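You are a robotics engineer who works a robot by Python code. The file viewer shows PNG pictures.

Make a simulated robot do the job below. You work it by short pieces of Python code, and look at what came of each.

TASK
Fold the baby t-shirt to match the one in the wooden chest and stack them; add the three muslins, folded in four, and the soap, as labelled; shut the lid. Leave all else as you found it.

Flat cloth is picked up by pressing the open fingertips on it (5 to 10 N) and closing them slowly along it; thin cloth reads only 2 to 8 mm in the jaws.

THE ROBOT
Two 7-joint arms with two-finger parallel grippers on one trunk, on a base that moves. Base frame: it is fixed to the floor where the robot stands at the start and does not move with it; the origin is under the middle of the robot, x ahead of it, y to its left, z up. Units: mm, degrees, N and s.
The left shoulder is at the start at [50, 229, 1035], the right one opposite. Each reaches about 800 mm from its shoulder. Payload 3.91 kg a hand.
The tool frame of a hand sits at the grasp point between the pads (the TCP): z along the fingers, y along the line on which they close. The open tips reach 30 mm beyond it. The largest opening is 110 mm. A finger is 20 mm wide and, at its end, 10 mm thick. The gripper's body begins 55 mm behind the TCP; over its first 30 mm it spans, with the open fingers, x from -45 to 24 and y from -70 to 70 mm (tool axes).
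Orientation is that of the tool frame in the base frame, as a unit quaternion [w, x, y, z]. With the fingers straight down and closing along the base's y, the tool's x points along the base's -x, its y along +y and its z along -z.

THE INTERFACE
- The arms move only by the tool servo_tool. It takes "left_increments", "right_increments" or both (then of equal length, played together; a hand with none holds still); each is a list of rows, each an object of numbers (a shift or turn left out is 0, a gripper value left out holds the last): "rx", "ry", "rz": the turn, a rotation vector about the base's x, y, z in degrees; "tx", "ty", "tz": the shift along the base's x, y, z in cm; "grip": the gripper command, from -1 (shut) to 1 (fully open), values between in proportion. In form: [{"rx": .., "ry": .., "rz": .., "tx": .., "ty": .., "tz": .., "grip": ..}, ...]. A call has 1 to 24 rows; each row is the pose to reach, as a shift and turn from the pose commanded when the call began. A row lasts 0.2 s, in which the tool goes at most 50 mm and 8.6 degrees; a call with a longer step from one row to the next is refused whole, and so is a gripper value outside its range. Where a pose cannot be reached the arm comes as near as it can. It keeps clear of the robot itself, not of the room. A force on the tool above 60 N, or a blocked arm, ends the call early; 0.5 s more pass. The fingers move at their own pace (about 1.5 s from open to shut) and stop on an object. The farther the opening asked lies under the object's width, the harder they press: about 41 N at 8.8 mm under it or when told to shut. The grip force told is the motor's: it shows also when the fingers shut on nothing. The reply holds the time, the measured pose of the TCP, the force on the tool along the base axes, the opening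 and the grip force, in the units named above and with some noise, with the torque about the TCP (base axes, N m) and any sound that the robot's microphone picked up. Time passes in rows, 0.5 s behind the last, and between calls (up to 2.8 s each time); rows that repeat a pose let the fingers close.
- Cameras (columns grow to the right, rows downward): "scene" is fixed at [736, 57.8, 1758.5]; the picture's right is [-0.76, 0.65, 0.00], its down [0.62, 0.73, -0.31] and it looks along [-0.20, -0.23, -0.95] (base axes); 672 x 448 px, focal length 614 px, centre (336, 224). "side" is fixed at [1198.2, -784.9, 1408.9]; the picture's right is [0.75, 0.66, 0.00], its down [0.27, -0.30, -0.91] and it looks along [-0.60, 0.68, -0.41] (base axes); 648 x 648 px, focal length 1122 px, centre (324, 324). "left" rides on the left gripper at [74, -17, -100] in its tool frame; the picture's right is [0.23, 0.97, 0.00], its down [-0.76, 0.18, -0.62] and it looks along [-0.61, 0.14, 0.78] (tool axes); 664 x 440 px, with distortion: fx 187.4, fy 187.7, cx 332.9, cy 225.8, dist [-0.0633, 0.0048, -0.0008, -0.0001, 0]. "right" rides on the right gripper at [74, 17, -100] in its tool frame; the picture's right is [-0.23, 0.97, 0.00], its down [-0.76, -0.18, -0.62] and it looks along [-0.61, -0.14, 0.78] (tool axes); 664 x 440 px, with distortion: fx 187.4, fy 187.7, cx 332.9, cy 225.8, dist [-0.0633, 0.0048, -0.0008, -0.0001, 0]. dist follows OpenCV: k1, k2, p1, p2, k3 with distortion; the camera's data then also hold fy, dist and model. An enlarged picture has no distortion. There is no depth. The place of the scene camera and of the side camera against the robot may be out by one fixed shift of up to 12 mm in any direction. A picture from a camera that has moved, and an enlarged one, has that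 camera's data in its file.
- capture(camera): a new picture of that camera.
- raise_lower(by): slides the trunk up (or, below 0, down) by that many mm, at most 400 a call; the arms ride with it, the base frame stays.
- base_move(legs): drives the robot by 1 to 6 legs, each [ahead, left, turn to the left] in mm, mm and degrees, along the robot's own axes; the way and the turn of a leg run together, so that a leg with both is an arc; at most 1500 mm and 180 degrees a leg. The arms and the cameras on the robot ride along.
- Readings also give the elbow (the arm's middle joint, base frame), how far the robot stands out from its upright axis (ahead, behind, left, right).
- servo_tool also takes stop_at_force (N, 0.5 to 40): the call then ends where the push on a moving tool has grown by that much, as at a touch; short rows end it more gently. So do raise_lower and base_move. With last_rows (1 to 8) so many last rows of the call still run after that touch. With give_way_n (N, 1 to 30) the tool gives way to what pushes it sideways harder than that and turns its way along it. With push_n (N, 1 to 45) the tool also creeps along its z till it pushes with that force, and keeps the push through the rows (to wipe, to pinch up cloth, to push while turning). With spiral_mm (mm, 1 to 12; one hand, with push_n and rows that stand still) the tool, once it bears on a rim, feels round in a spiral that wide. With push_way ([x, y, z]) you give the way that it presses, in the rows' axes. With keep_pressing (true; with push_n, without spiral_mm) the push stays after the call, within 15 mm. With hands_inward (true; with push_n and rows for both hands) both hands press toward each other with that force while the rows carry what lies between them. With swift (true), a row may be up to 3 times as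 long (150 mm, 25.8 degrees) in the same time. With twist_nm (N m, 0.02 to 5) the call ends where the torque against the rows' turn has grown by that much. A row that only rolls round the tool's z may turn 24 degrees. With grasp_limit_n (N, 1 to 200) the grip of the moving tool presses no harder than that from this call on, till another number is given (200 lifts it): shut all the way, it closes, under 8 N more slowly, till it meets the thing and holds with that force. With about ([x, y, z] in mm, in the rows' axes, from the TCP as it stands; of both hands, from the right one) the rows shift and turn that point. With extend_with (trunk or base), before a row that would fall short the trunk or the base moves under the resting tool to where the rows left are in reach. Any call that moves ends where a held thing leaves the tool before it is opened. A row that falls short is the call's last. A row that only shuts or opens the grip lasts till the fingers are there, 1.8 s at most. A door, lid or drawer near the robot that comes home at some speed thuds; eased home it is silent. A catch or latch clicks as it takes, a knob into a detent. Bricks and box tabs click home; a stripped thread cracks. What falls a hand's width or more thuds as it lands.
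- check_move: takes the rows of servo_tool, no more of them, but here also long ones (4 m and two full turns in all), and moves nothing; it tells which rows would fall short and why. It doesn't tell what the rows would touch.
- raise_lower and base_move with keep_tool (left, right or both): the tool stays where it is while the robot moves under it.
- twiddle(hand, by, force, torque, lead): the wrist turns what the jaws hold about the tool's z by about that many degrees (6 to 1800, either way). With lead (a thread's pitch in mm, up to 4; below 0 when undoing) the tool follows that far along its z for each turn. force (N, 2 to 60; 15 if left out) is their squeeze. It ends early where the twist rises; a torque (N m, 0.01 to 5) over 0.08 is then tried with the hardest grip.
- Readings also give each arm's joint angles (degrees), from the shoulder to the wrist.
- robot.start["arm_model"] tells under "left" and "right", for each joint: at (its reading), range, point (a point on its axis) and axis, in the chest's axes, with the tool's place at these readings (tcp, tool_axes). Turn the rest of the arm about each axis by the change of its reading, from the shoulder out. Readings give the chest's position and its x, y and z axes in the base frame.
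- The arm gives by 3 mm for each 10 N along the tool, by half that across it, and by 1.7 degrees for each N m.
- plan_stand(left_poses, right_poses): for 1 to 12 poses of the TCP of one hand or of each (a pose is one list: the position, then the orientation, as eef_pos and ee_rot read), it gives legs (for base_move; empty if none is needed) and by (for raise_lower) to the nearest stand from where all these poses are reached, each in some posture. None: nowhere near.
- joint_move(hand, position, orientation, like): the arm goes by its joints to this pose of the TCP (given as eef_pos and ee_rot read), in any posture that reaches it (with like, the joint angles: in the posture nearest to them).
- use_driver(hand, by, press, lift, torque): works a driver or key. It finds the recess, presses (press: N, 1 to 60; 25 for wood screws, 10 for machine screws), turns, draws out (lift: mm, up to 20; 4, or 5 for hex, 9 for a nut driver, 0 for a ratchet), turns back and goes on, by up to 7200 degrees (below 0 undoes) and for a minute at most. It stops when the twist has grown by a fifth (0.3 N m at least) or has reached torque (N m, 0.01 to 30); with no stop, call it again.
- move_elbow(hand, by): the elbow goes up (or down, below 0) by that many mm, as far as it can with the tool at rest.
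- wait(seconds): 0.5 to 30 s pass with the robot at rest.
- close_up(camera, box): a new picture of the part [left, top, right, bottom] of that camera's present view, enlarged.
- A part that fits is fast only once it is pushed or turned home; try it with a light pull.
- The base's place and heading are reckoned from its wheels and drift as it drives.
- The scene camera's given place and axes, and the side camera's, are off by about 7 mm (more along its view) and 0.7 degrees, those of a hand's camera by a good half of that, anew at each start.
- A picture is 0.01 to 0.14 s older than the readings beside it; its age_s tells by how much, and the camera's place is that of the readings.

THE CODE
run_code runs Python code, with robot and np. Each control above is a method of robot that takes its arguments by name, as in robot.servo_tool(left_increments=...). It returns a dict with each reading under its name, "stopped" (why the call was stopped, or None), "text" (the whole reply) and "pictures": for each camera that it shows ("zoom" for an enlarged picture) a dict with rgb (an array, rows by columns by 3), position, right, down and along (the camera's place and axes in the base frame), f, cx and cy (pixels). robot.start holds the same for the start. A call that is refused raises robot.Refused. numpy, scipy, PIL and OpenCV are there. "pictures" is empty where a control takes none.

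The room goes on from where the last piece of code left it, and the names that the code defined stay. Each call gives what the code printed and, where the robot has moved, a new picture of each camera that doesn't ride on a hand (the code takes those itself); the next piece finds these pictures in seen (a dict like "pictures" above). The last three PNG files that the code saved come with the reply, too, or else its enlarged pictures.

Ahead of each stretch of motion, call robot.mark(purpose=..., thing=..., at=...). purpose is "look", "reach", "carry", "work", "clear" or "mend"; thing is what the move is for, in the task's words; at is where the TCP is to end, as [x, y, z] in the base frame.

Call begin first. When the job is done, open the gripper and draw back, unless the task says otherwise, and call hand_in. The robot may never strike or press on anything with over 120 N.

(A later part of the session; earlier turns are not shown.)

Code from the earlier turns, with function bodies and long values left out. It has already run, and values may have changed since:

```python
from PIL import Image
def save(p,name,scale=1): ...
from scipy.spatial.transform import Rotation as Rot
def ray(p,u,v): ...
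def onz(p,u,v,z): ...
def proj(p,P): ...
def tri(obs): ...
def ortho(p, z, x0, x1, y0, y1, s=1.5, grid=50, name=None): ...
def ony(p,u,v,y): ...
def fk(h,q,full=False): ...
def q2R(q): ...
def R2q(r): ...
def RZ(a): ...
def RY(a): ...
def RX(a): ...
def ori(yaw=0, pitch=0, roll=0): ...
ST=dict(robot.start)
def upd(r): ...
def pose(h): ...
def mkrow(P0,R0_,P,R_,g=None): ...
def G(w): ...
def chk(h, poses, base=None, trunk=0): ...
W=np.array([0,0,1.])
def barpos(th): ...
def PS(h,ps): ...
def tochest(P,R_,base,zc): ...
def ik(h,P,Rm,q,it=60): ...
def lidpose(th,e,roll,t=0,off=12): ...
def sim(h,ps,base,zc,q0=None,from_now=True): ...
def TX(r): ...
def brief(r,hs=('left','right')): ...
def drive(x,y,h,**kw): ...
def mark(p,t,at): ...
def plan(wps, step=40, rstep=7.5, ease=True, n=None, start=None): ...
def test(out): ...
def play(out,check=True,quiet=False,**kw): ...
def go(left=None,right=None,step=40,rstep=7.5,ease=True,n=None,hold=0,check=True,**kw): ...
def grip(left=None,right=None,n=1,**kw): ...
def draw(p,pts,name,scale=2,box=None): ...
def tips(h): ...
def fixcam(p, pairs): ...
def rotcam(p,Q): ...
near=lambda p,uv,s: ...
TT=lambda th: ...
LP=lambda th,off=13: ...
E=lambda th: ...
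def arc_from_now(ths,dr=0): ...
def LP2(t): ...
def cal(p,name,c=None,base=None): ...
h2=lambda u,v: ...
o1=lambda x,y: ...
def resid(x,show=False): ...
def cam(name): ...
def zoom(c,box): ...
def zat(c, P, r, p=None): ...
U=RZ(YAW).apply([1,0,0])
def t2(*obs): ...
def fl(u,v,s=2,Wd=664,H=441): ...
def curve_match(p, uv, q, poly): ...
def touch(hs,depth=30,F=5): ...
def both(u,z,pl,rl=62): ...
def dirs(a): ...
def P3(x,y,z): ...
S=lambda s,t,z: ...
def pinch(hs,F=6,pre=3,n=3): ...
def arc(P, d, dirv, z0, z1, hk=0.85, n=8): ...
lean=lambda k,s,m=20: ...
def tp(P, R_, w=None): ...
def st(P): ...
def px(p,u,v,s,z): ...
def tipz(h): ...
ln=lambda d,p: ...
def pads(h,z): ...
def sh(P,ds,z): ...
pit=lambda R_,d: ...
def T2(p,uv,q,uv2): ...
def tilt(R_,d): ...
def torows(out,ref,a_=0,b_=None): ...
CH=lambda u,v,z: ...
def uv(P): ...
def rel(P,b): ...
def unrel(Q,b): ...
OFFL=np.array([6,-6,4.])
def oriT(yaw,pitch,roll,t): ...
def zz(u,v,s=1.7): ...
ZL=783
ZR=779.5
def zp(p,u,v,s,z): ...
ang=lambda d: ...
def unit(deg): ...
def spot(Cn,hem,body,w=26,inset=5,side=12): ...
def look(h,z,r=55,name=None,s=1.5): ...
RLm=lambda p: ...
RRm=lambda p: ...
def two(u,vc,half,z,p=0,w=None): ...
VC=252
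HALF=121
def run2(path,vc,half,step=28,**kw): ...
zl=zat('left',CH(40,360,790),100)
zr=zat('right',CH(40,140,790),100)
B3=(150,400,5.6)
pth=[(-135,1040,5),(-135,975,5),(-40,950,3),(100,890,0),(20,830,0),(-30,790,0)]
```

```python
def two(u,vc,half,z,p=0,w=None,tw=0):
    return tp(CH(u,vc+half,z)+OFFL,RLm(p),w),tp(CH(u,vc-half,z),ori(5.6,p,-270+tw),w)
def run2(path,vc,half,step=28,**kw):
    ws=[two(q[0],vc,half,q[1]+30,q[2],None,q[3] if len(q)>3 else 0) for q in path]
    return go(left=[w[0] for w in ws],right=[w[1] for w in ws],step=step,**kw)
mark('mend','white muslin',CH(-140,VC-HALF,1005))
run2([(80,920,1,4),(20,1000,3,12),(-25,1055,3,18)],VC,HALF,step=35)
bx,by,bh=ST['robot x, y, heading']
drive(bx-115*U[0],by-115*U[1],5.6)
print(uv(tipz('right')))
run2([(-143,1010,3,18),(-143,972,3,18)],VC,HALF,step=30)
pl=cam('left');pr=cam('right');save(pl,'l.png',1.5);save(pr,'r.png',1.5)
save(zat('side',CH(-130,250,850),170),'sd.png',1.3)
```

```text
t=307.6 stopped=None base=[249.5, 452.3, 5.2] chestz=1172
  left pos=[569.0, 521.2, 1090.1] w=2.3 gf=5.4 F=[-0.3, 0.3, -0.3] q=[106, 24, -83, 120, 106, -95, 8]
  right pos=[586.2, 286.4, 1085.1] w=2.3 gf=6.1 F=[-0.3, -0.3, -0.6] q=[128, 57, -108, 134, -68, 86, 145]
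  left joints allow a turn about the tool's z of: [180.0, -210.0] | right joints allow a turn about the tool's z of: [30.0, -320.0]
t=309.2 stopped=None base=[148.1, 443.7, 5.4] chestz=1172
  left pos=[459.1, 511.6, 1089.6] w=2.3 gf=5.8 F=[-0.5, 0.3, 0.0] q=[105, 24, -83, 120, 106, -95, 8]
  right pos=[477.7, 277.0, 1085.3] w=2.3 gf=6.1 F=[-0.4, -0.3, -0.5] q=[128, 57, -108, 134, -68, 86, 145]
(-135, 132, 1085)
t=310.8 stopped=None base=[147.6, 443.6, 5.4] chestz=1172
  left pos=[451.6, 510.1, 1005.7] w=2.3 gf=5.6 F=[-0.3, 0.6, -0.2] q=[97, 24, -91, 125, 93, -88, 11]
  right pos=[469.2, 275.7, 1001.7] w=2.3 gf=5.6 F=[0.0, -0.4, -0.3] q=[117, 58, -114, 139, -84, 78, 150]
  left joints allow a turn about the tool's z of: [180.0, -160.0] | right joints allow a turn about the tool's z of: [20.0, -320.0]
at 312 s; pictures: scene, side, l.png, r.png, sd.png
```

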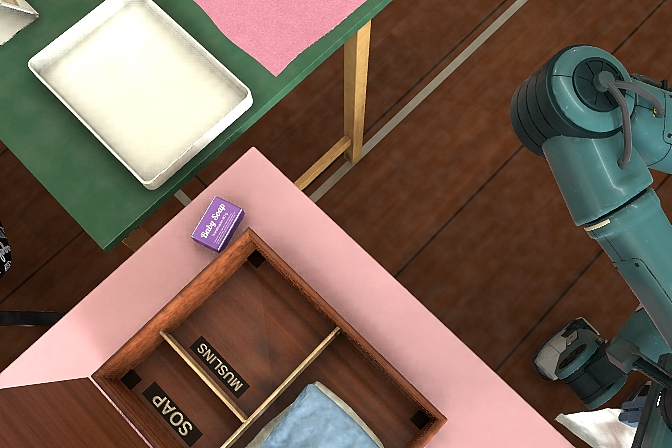

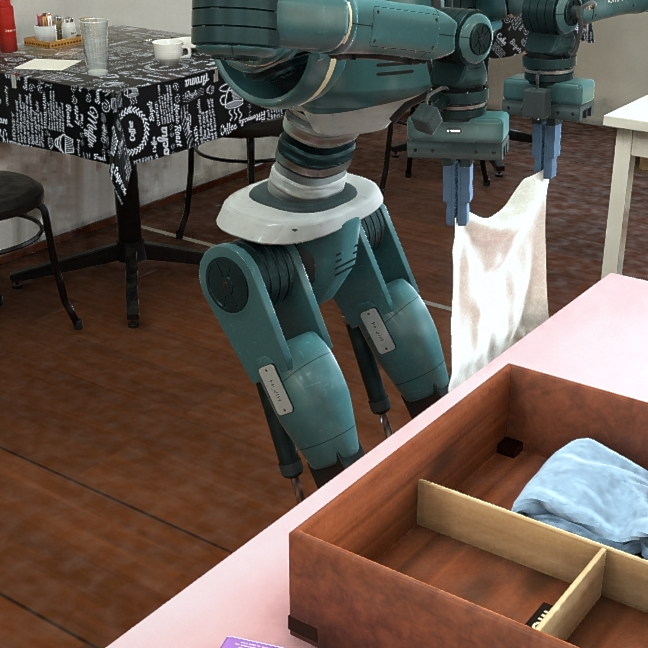

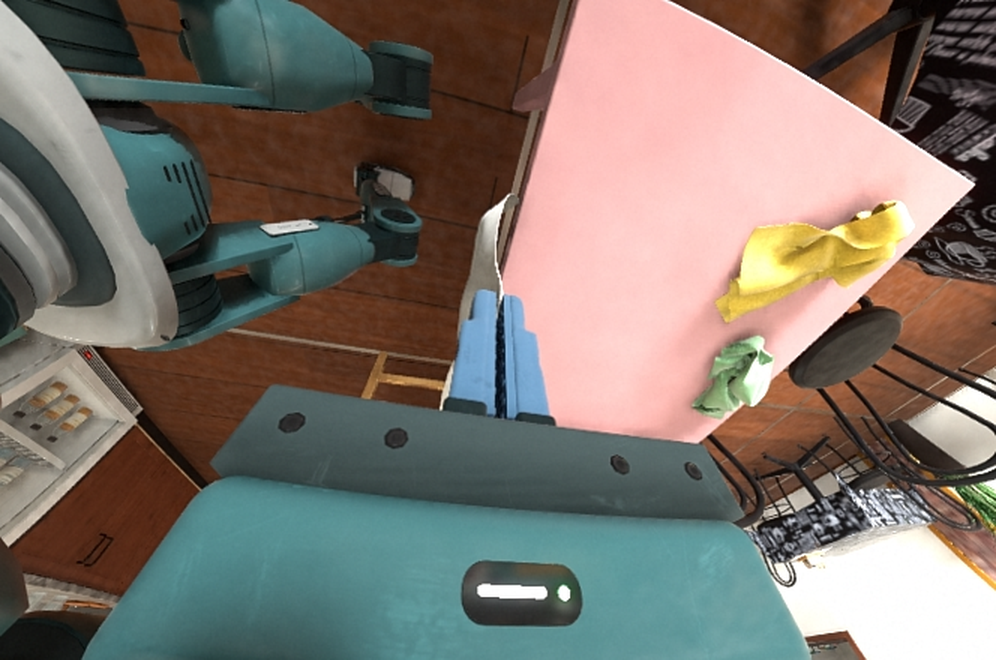

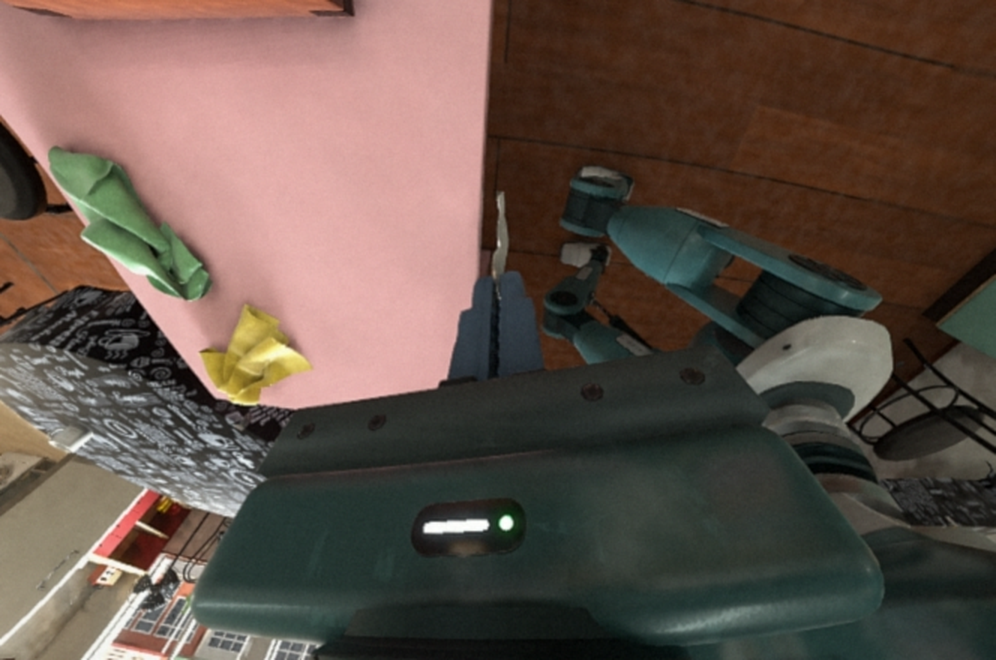

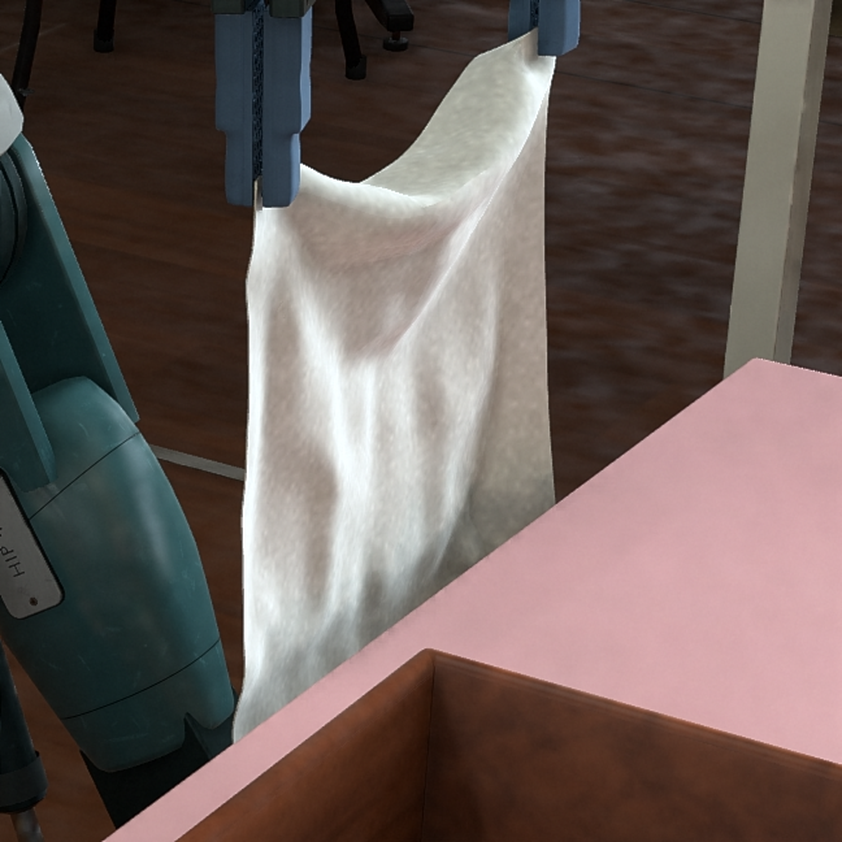

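```python
HALF=123
mark('work','white muslin',CH(40,VC-HALF,875))
run2([(-95,968,3,12),(-25,946,3,6),(45,918,2,0),(104,893,1,0),(102,879,0,0),(70,864,0,0),(40,843,0,0)],VC,HALF)
zl=zat('left',CH(10,360,790),100);save(zl,'zl.png',1.7)
zr=zat('right',CH(10,140,790),100);save(zr,'zr.png',1.7)
```

```text
t=315.6 stopped=None base=[147.6, 443.6, 5.4] chestz=1172
  left pos=[635.3, 530.3, 877.3] w=2.3 gf=5.7 F=[0.2, 0.6, -0.1] q=[83, 16, -100, 78, 86, -78, -26]
  right pos=[654.5, 291.0, 873.6] w=2.3 gf=5.9 F=[-0.2, -0.3, -0.4] q=[96, 37, -119, 91, -86, 65, 142]
  left joints allow a turn about the tool's z of: [140.0, -200.0] | right joints allow a turn about the tool's z of: [30.0, -310.0]
at 316 s; pictures: scene, side, zl.png, zr.png
```

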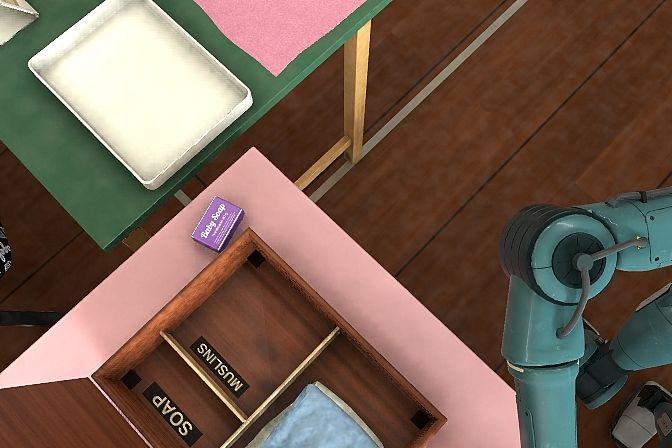

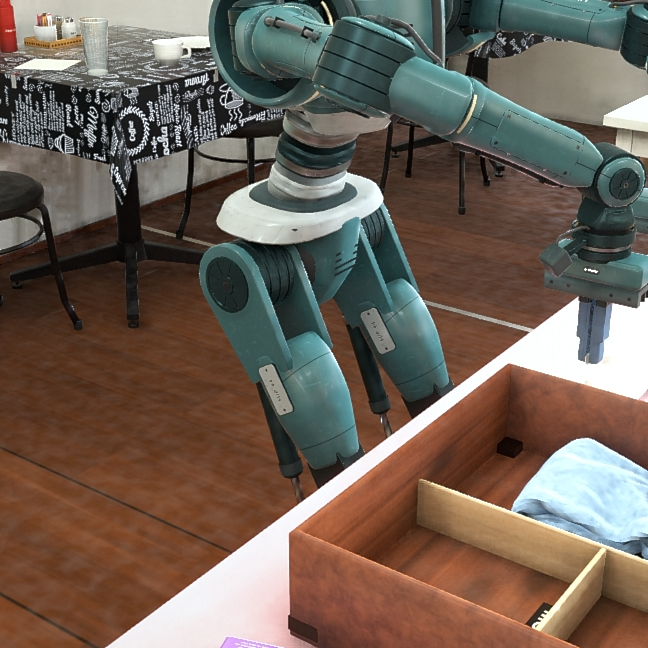

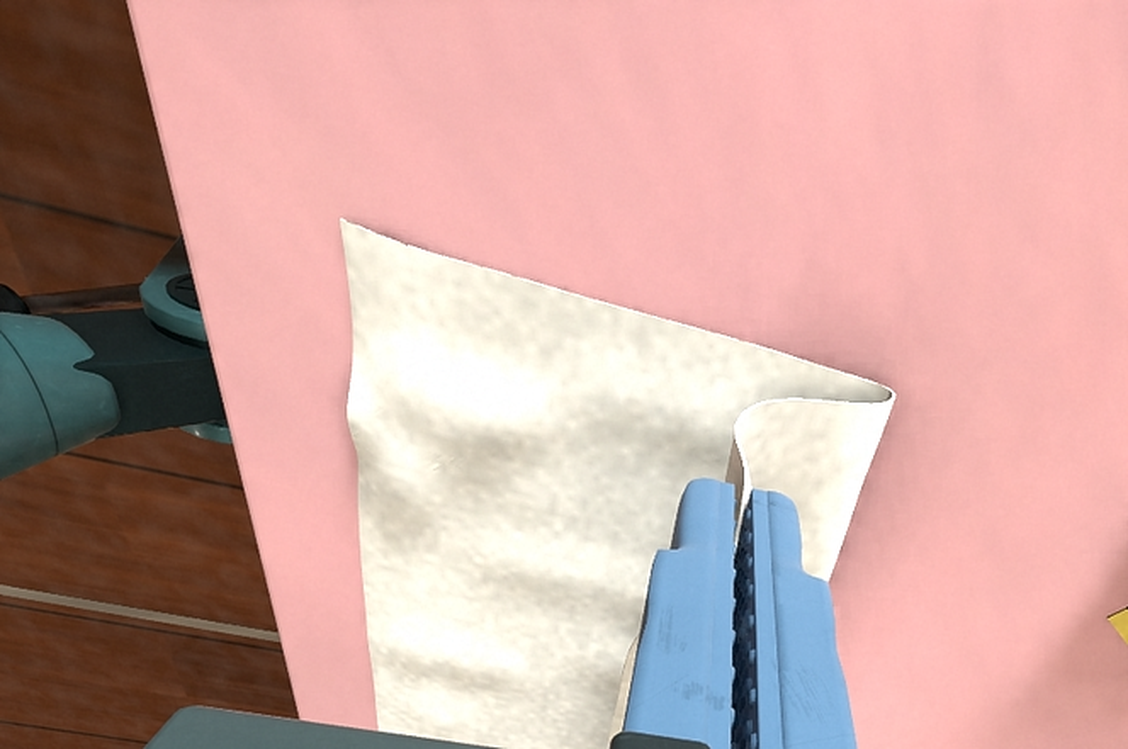

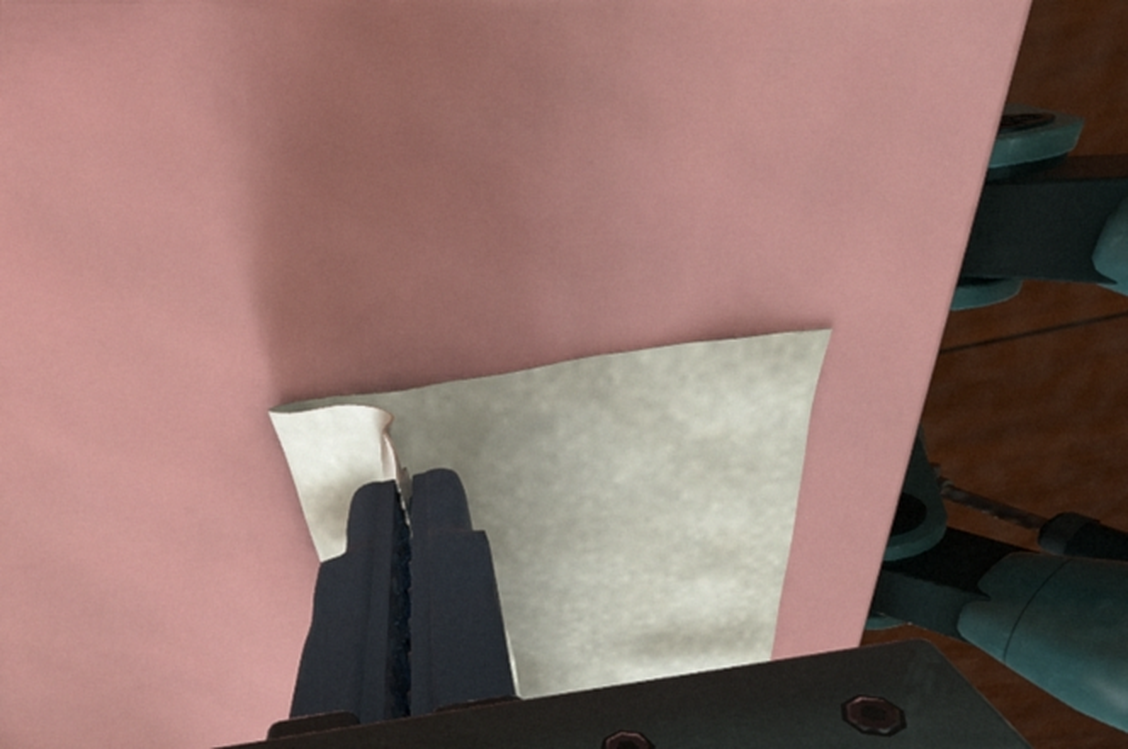

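```python
print('L',[uv(px(zl,u,v,1.7,ZL+1)-OFFL) for u,v in [(342,218),(350,410),(376,725),(895,395)]])
print('R',[uv(px(zr,u,v,1.7,ZR+1)) for u,v in [(831,328),(775,655),(270,410)]])
z1=zat('left',pose('left')[0]-15*W,22);z2=zat('right',pose('right')[0]-15*W,22)
im=np.hstack([z1['rgb'],z2['rgb']]);Image.fromarray(im.astype('uint8')).save('j.png')
save(zat('side',pose('right')[0]-25*W,45),'sd.png')
```

```text
L [(-66, 404, 780), (-70, 352, 780), (-77, 209, 780), (84, 393, 780)]
R [(-77, 132, 780), (-76, 256, 780), (84, 120, 780)]
at 316 s; pictures: j.png, sd.png
```

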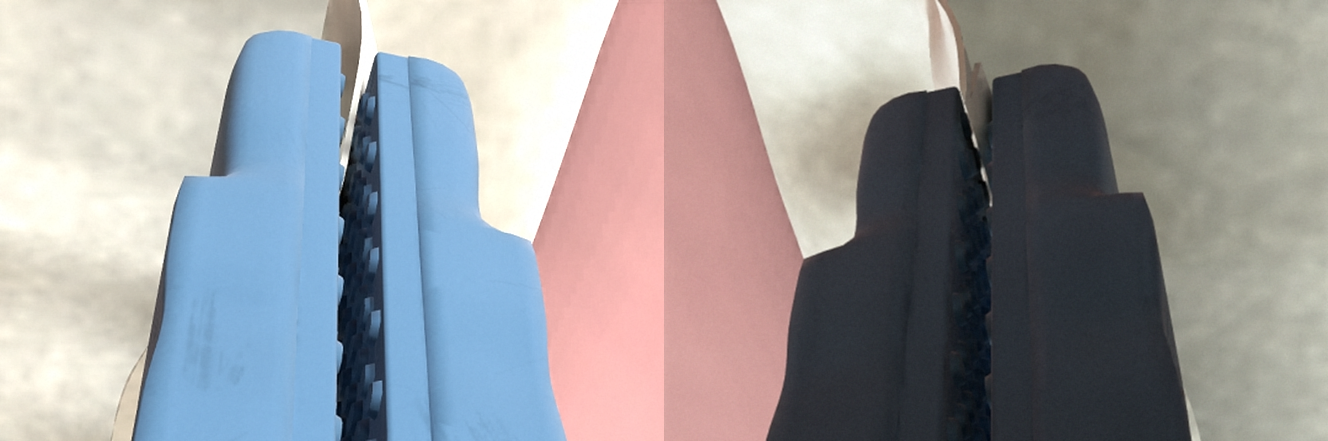

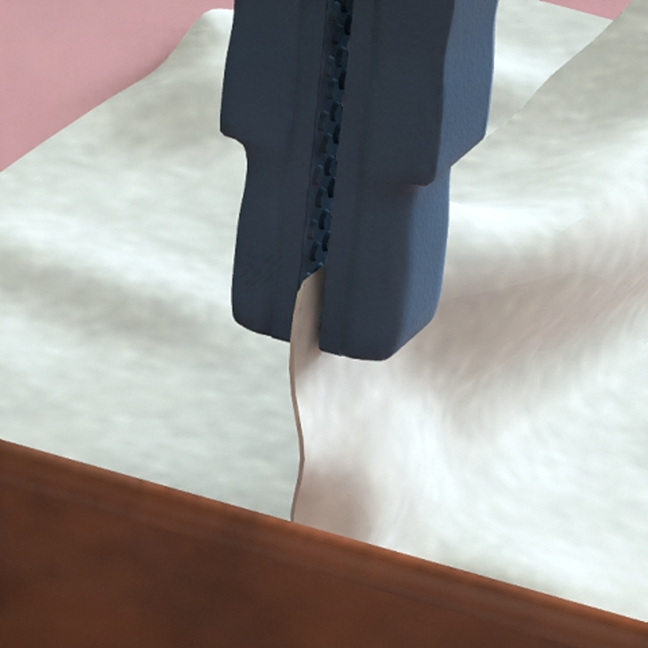

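```python
def L_(u,v,z,p=0,w=None,yaw=5.6): return tp(CH(u,v,z+30)+OFFL,ori(yaw,p,-90),w)
def R_(u,v,z,p=0,w=None,yaw=5.6): return tp(CH(u,v,z+30),ori(yaw,p,-270),w)
mark('work','white muslin',CH(-64,143,820))
go(left=[L_(8,382,828,8),L_(-24,388,808,16),L_(-46,390,790,22)],right=[R_(0,136,828,8,yaw=8),R_(-38,141,808,16,yaw=10),R_(-63,143,790,22,yaw=10)],step=20)
zl=zat('left',CH(-20,380,785),80);save(zl,'zl.png',1.7)
zr=zat('right',CH(-25,140,785),80);save(zr,'zr.png',1.7)
save(zat('side',CH(-30,250,790),110),'sd.png',1.3)
```

```text
t=317.9 stopped=None base=[147.6, 443.6, 5.4] chestz=1172
  left pos=[537.4, 534.9, 821.7] w=2.3 gf=5.3 F=[-0.2, 0.6, -0.2] q=[79, 23, -112, 112, 46, -73, 12]
  right pos=[537.8, 293.4, 817.9] w=2.1 gf=6.1 F=[0.0, -0.1, 0.5] q=[69, 53, -106, 126, -143, 68, 173]
  left joints allow a turn about the tool's z of: [210.0, -230.0] | right joints allow a turn about the tool's z of: [50.0, -360.0]
at 318 s; pictures: scene, side, zl.png, zr.png, sd.png
```

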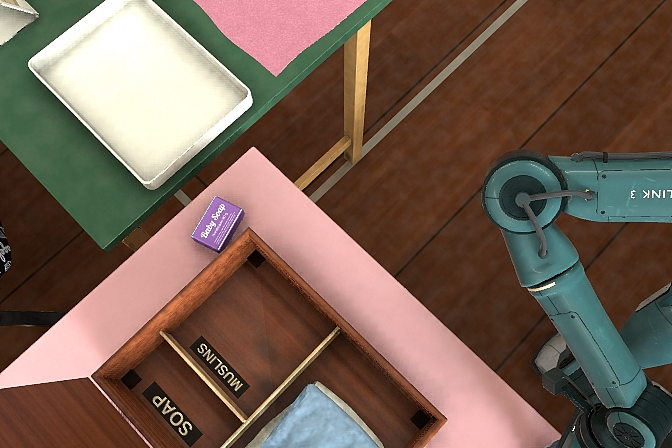

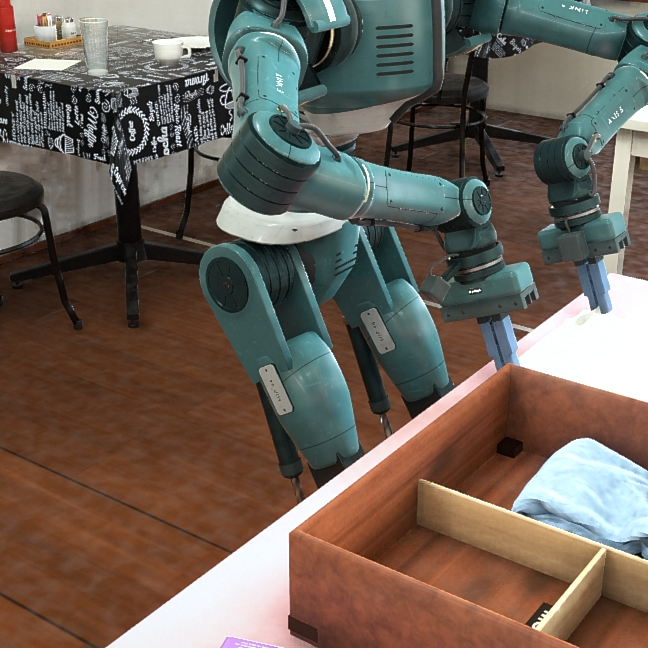

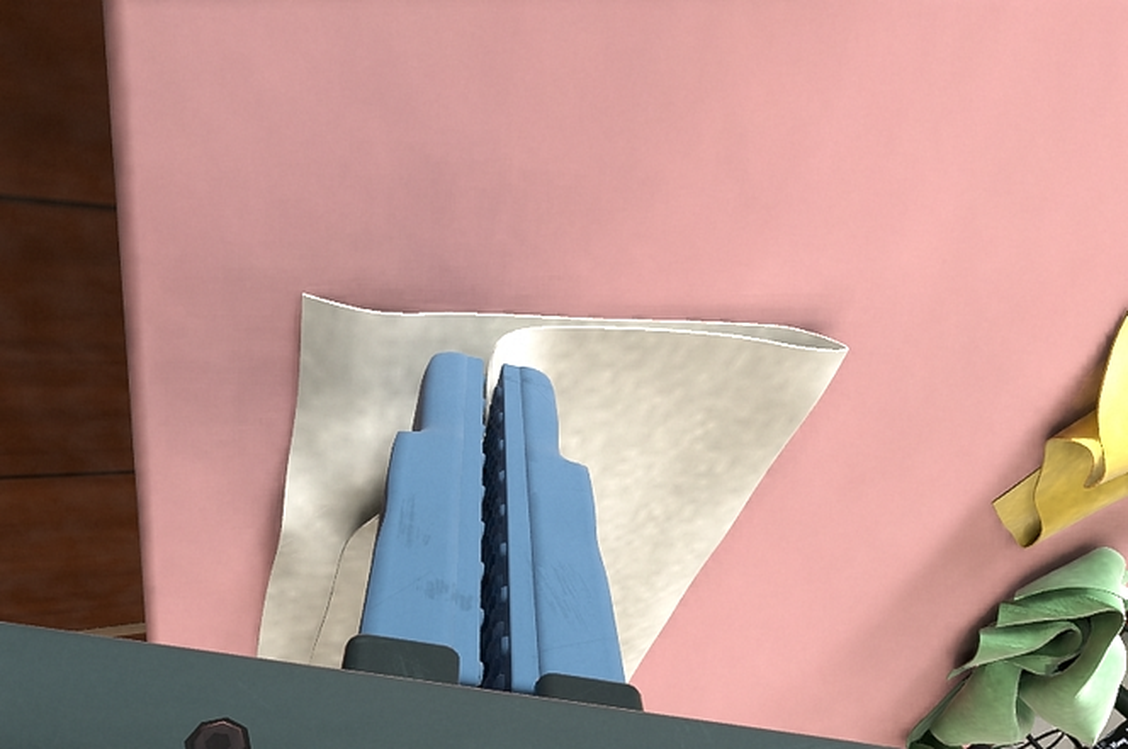

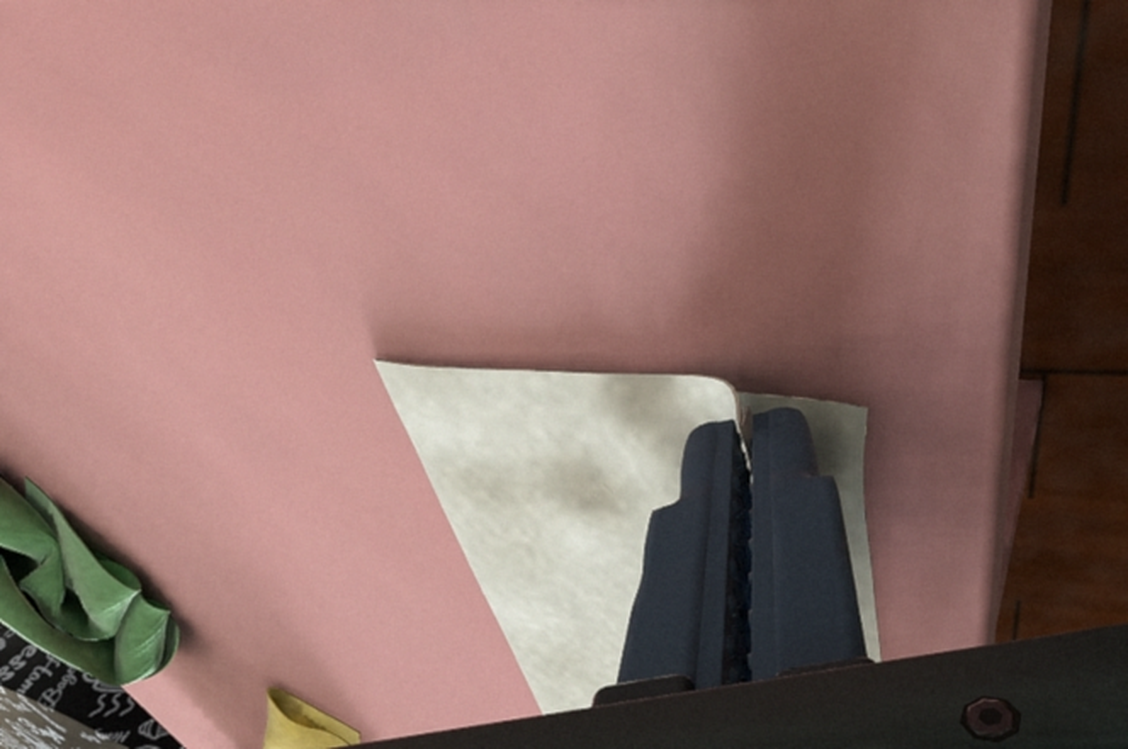

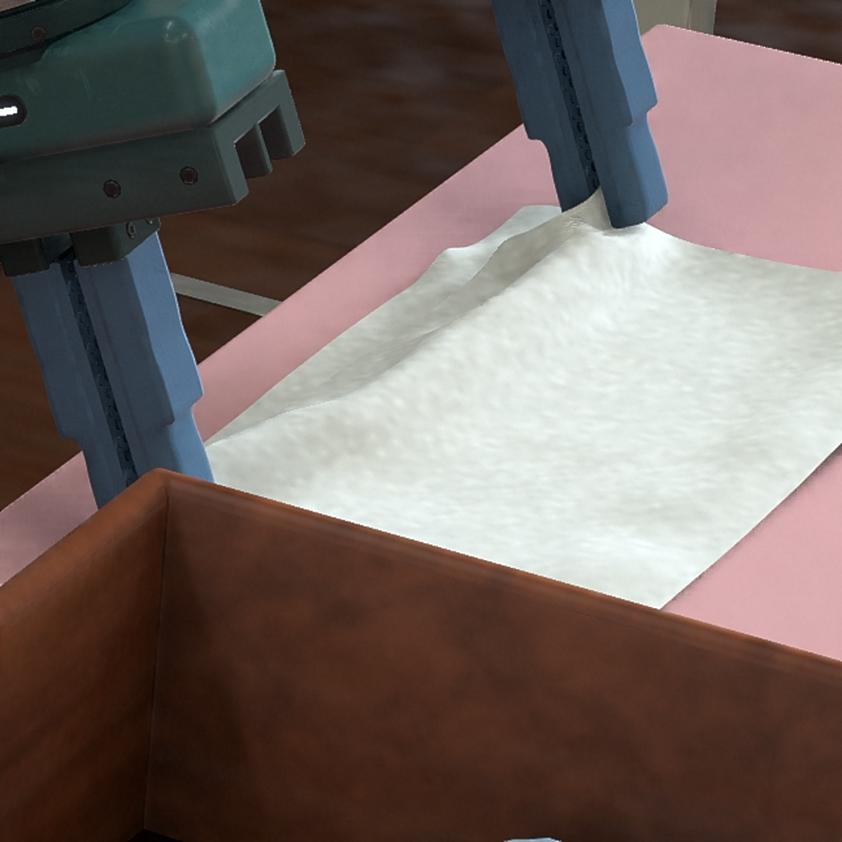

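```python
print('L',[uv(px(zl,u,v,1.7,ZL+1)-OFFL) for u,v in [(303,293),(258,655),(847,348)]],'top hem',[uv(px(zl,u,v,1.7,ZL+5)-OFFL) for u,v in [(345,545),(312,660)]])
print('R',[uv(px(zr,u,v,1.7,ZR+1)) for u,v in [(868,407),(880,655),(374,360)]],'top edge',uv(px(zr,700,376,1.7,ZR+6)))
print(uv(tipz('left')-OFFL),uv(tipz('right')))
```

```text
L [(-81, 409, 780), (-85, 311, 780), (60, 399, 780)] top hem [(-68, 350, 784), (-72, 311, 784)]
R [(-85, 137, 780), (-84, 209, 780), (46, 129, 780)] top edge (-52, 129, 786)
(-46, 389, 820) (-63, 143, 820)
at 318 s; pictures: none, as the robot has not moved
```

```python
go(left=[L_(-63,394,792,22)],right=[R_(-67,146,791,20,yaw=12)],step=10)
mark('clear','white muslin',CH(-80,146,860))
go(left=[L_(-68,394,793,22,16),L_(-74,394,800,20,30),L_(-72,392,850,10,40)],right=[R_(-72,146,792,20,16,12),R_(-78,146,799,18,30,12),R_(-72,150,850,8,40,14)],step=9)
zl=zat('left',CH(-25,370,785),90);save(zl,'zl.png',1.7)
zr=zat('right',CH(-25,160,785),90);save(zr,'zr.png',1.7)
save(zat('side',CH(-30,250,790),110),'sd.png',1.3)
```

```text
t=318.8 stopped=None base=[147.6, 443.6, 5.4] chestz=1172
  left pos=[519.7, 538.2, 823.4] w=2.3 gf=5.5 F=[0.4, 0.6, -0.2] q=[78, 24, -113, 116, 44, -75, 15]
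  right pos=[535.0, 295.7, 818.9] w=2.1 gf=6.0 F=[0.1, -0.1, 0.3] q=[67, 54, -102, 125, -140, 69, 167]
  left joints allow a turn about the tool's z of: [210.0, -220.0] | right joints allow a turn about the tool's z of: [50.0, -360.0]
t=321.3 stopped=None base=[147.6, 443.6, 5.4] chestz=1172
  left pos=[517.8, 535.8, 884.7] w=40.3 gf=0.1 F=[0.0, 0.6, -0.2] q=[85, 26, -104, 116, 68, -78, 3]
  right pos=[535.8, 300.3, 879.9] w=39.9 gf=0.0 F=[-0.1, -0.1, -0.2] q=[75, 53, -95, 124, -114, 78, 157]
  left joints allow a turn about the tool's z of: [180.0, -190.0] | right joints allow a turn about the tool's z of: [20.0, -340.0]
at 321 s; pictures: scene, side, zl.png, zr.png, sd.png
```

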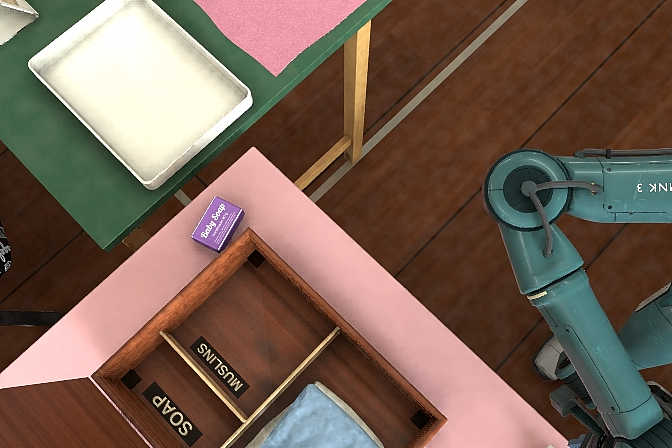

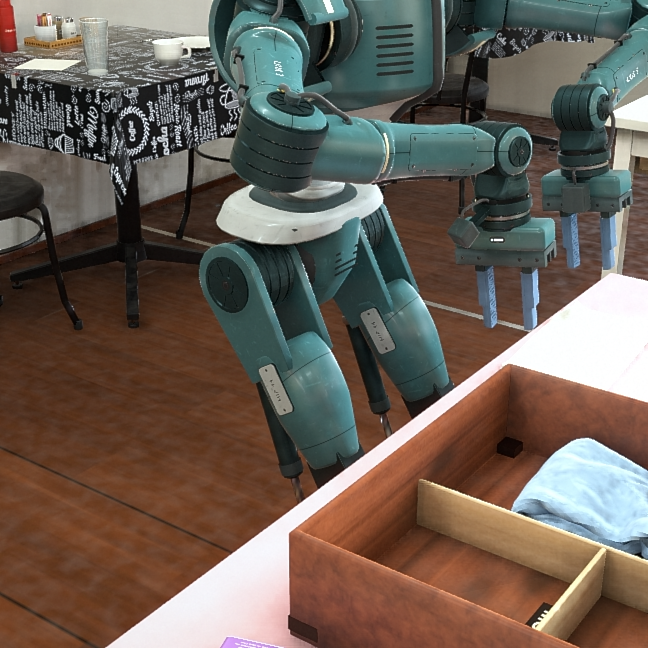

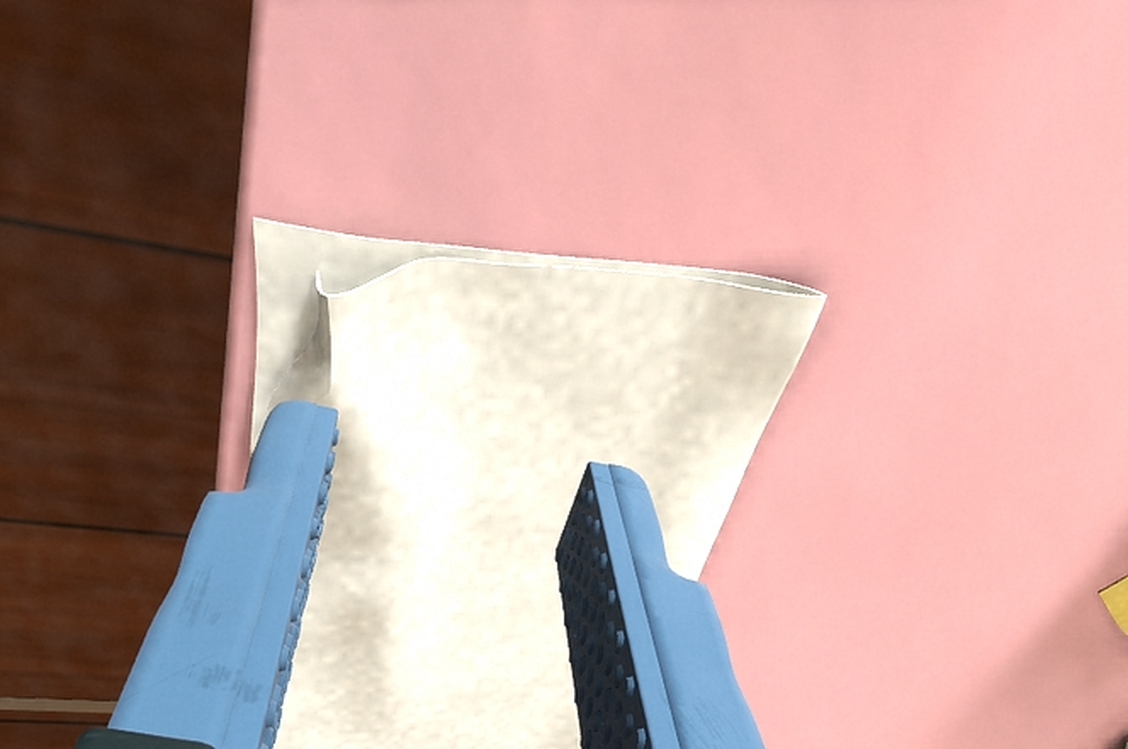

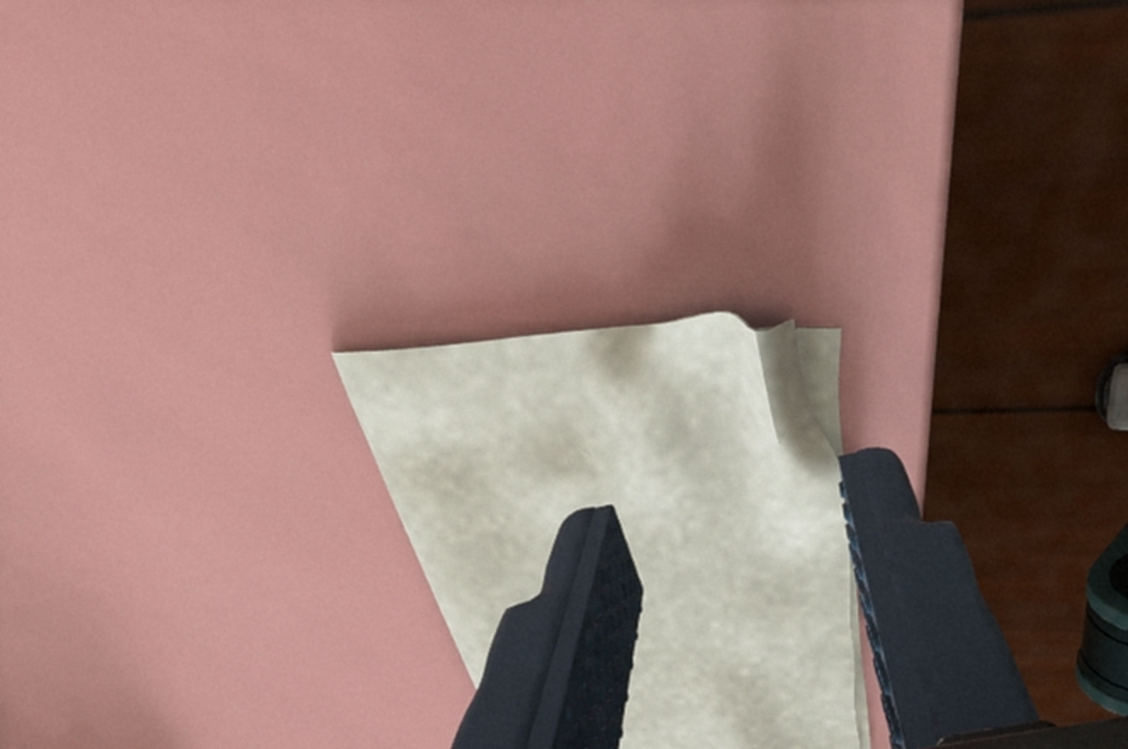

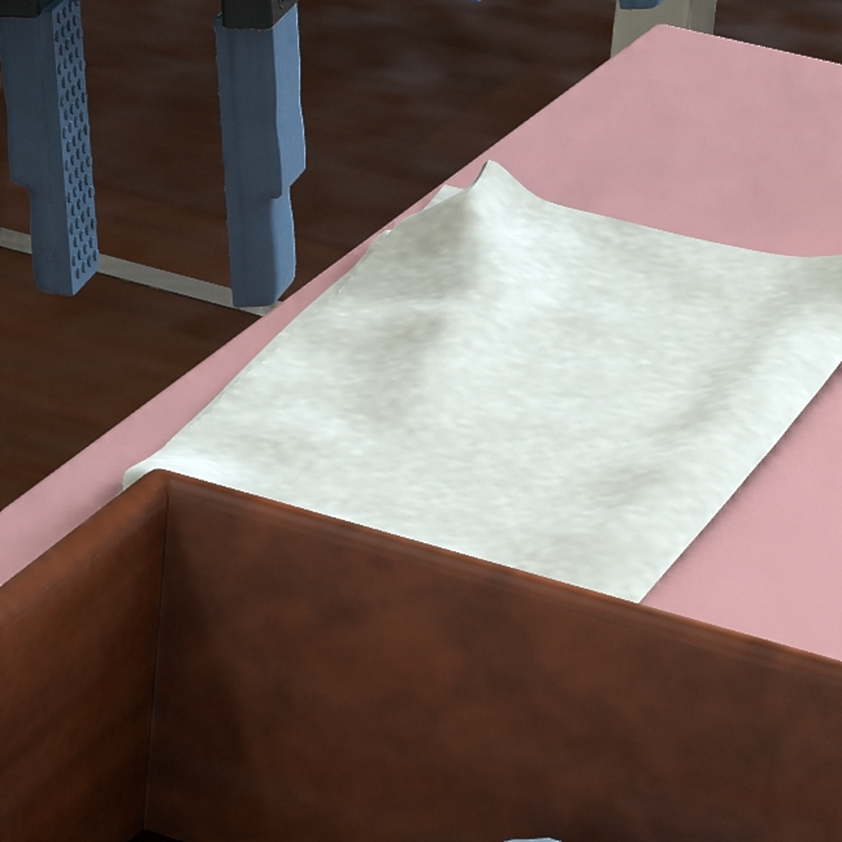

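```python
print('L low',uv(px(zl,254,217,1.7,ZL+1)-OFFL),'fold',uv(px(zl,826,295,1.7,ZL+2)-OFFL),'top',uv(px(zl,318,272,1.7,ZL+6)-OFFL),'edge',uv(px(zl,240,150,1.7,ZL)-OFFL))
print('R low',uv(px(zr,841,328,1.7,ZR+1)),'fold',uv(px(zr,332,352,1.7,ZR+2)),'top',uv(px(zr,793,320,1.7,ZR+6)),'mid',uv(px(zr,600,330,1.7,ZR+3)))
def LN(u,v,z,lean=0,w=None,yaw=5.6,out=3):
    # left hand as the near one, closing along v; lean>0 puts the wrist toward +v
    R0=ori(yaw,out,0);R0=Rot.from_rotvec(RZ(yaw).apply([1,0,0])*np.radians(-lean))*R0
    return tp(CH(u,v,z+30)+OFFL,R0,w)
def RF(u,v,z,lean=0,w=None,yaw=5.6,out=3):
    R0=ori(yaw,-out,-180);R0=Rot.from_rotvec(RZ(yaw).apply([1,0,0])*np.radians(-lean))*R0
    return tp(CH(u,v,z+30),R0,w)
print(LN(0,0,800,20)[1].apply([0,0,1]))
for bu,bv in [(-430,265),(-400,265),(-400,280),(-370,270)]:
    Bp=CH(bu,bv,0);Bq=(Bp[0],Bp[1],5.6);print(bu,bv,Bp.round())
    for h,f,u in (('left',LN,-72),('right',RF,30)):
        ps=[f(u,v,z,l)[:2] for v,z,l in [(150,850,0),(150,780,0),(270,900,0),(385,790,15),(395,780,0)]]
        print('  ',h,[(round(e,1),round(m)) for e,m,q in sim(h,ps,Bq,1173)],np.round(sim(h,ps,Bq,1173)[1 if h=='left' else 4][2]))
```

```text
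L low (-105, 410, 780) fold (31, 415, 781) top (-92, 403, 785) edge (-109, 422, 779)
R low (-88, 139, 780) fold (44, 140, 782) top (-78, 136, 786) mid (-30, 137, 782)
[ 0.08541576 -0.33481423 -0.9384048 ]
-430 265 [172. 381.   0.]
   left [(np.float64(0.0), 17), (np.float64(0.0), 16), (np.float64(0.0), 26), (np.float64(0.0), 26), (np.float64(0.0), 29)] [  69.   -7. -100.   80.   68.  -80.   91.]
   right [(np.float64(0.0), 35), (np.float64(0.0), 41), (np.float64(0.0), 29), (np.float64(97.5), 0), (np.float64(0.0), 6)] [  70.  -17.  -95.   44. -102.   78.   63.]
-400 265 [202. 384.   0.]
   left [(np.float64(0.0), 17), (np.float64(0.0), 16), (np.float64(0.0), 25), (np.float64(0.0), 21), (np.float64(0.0), 23)] [  69.   -7. -101.   86.   67.  -81.   96.]
   right [(np.float64(0.0), 35), (np.float64(0.0), 41), (np.float64(0.0), 29), (np.float64(26.7), 0), (np.float64(0.0), 10)] [  71.  -13.  -98.   55. -101.   78.   71.]
-400 280 [201. 399.   0.]
   left [(np.float64(0.0), 14), (np.float64(0.0), 14), (np.float64(0.0), 25), (np.float64(0.0), 21), (np.float64(0.0), 25)] [  69.   -9. -101.   82.   67.  -81.   96.]
   right [(np.float64(0.0), 35), (np.float64(0.0), 41), (np.float64(0.0), 29), (np.float64(0.0), 2), (np.float64(0.0), 13)] [  73.  -10. -100.   60.  -99.   76.   72.]
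-370 270 [231. 392.   0.]
   left [(np.float64(0.0), 16), (np.float64(0.0), 15), (np.float64(0.0), 24), (np.float64(0.0), 15), (np.float64(0.0), 19)] [  68.   -8. -102.   89.   65.  -82.  102.]
   right [(np.float64(0.0), 35), (np.float64(0.0), 41), (np.float64(0.0), 29), (np.float64(0.0), 2), (np.float64(0.0), 13)] [  72.  -10. -101.   65. -100.   76.   78.]
at 321 s; pictures: none, as the robot has not moved
```

```python
mark('reach','white muslin',CH(31,152,812))
Bp=CH(-385,275,0);drive(Bp[0],Bp[1],5.6)
print(uv(tipz('left')-OFFL),uv(tipz('right')))
go(left=[LN(-60,300,870,0,42,yaw=-45),LN(-72,230,850,0,42),LN(-71,152,815,0,42)],right=[RF(15,130,865,0,42,yaw=-45),RF(31,148,845,0,42),RF(31,152,815,0,42)],step=40)
zl=look('left',ZL);zr=look('right',ZR)
```

```text
t=322.7 stopped=None base=[214.7, 396.2, 6.1] chestz=1172
  left pos=[585.4, 489.7, 883.6] w=40.3 gf=0.0 F=[-0.4, 0.5, 0.1] q=[85, 26, -104, 116, 68, -78, 4]
  right pos=[605.5, 253.7, 879.1] w=39.9 gf=0.1 F=[0.0, -0.3, -0.3] q=[75, 53, -95, 124, -114, 78, 157]
(-8, 340, 880) (-7, 97, 879)
t=326.7 stopped=None base=[215.1, 395.9, 6.1] chestz=1171
  left pos=[544.5, 297.5, 849.0] w=40.3 gf=0.1 F=[-0.4, 0.6, 0.1] q=[70, -8, -97, 89, 67, -87, 99]
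  right pos=[643.4, 313.5, 845.2] w=42.8 gf=0.1 F=[-0.1, -0.4, -0.4] q=[77, 35, -98, 102, -101, 78, 69]
  left joints allow a turn about the tool's z of: [270.0, -100.0] | right joints allow a turn about the tool's z of: [100.0, -240.0]
at 327 s; pictures: scene, side, l.png, r.png
```

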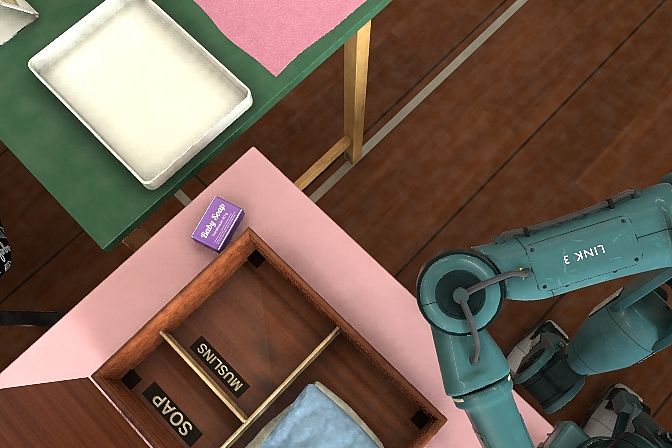

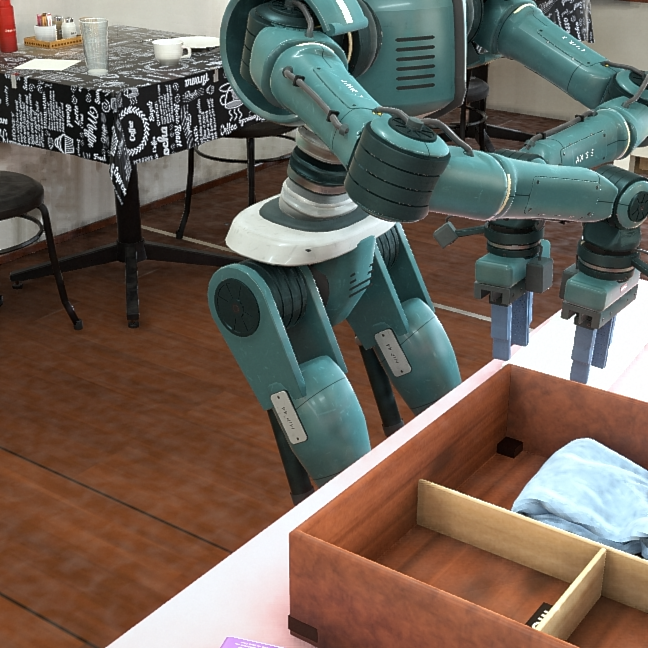

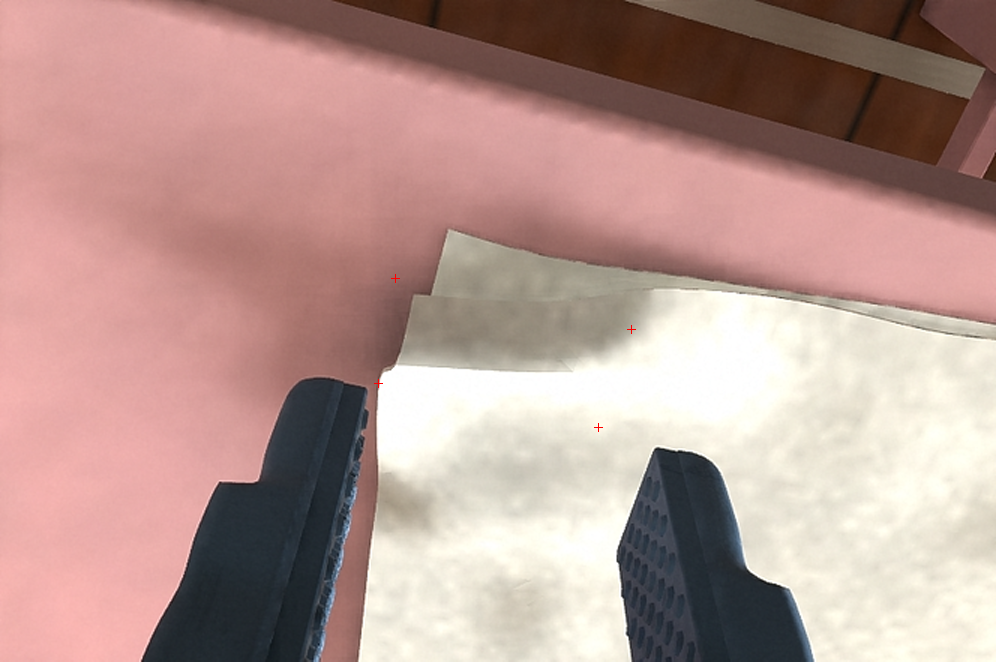

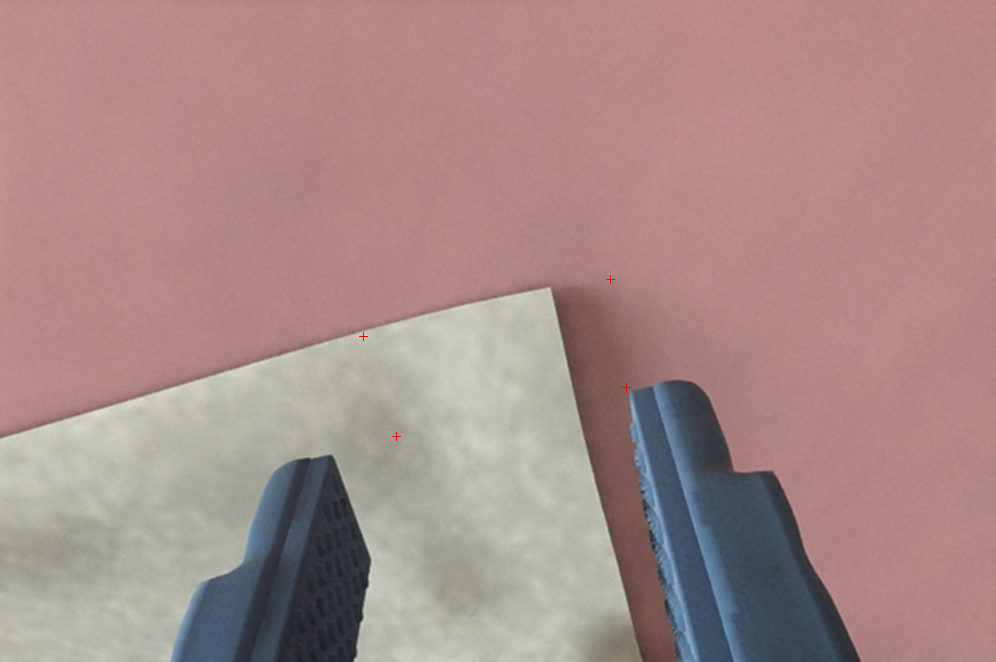

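```python
go(left=[LN(-72,149,786,0,46,out=2)],right=[RF(30,153,786,0,42,out=2)],step=20)
mark('work','white muslin',CH(30,153,811))
pinch(['left','right'],F=7,pre=3,n=3)
zl=look('left',ZL,r=80);zr=look('right',ZR,r=80)
```

```text
t=327.7 stopped=None base=[215.1, 395.9, 6.1] chestz=1171
  left pos=[544.6, 294.7, 820.3] w=46.2 gf=0.1 F=[-0.2, 0.3, 0.3] q=[67, -8, -98, 85, 66, -84, 96]
  right pos=[641.1, 314.5, 816.5] w=42.8 gf=0.2 F=[-0.1, -0.4, -0.4] q=[74, 34, -100, 100, -105, 75, 69]
  left joints allow a turn about the tool's z of: [270.0, -100.0] | right joints allow a turn about the tool's z of: [110.0, -240.0]
t=334.9 stopped=None base=[215.1, 395.9, 6.1] chestz=1171
  left pos=[544.8, 294.2, 814.9] w=5.9 gf=6.2 F=[0.4, 2.2, 7.4] q=[67, -9, -99, 84, 65, -84, 96]
  right pos=[640.7, 315.5, 811.3] w=10.1 gf=39.3 F=[-0.7, 0.4, 5.4] q=[73, 34, -100, 100, -106, 74, 69]
  left joints allow a turn about the tool's z of: [270.0, -100.0] | right joints allow a turn about the tool's z of: [110.0, -240.0]
at 335 s; pictures: scene, side, l.png, r.png
```

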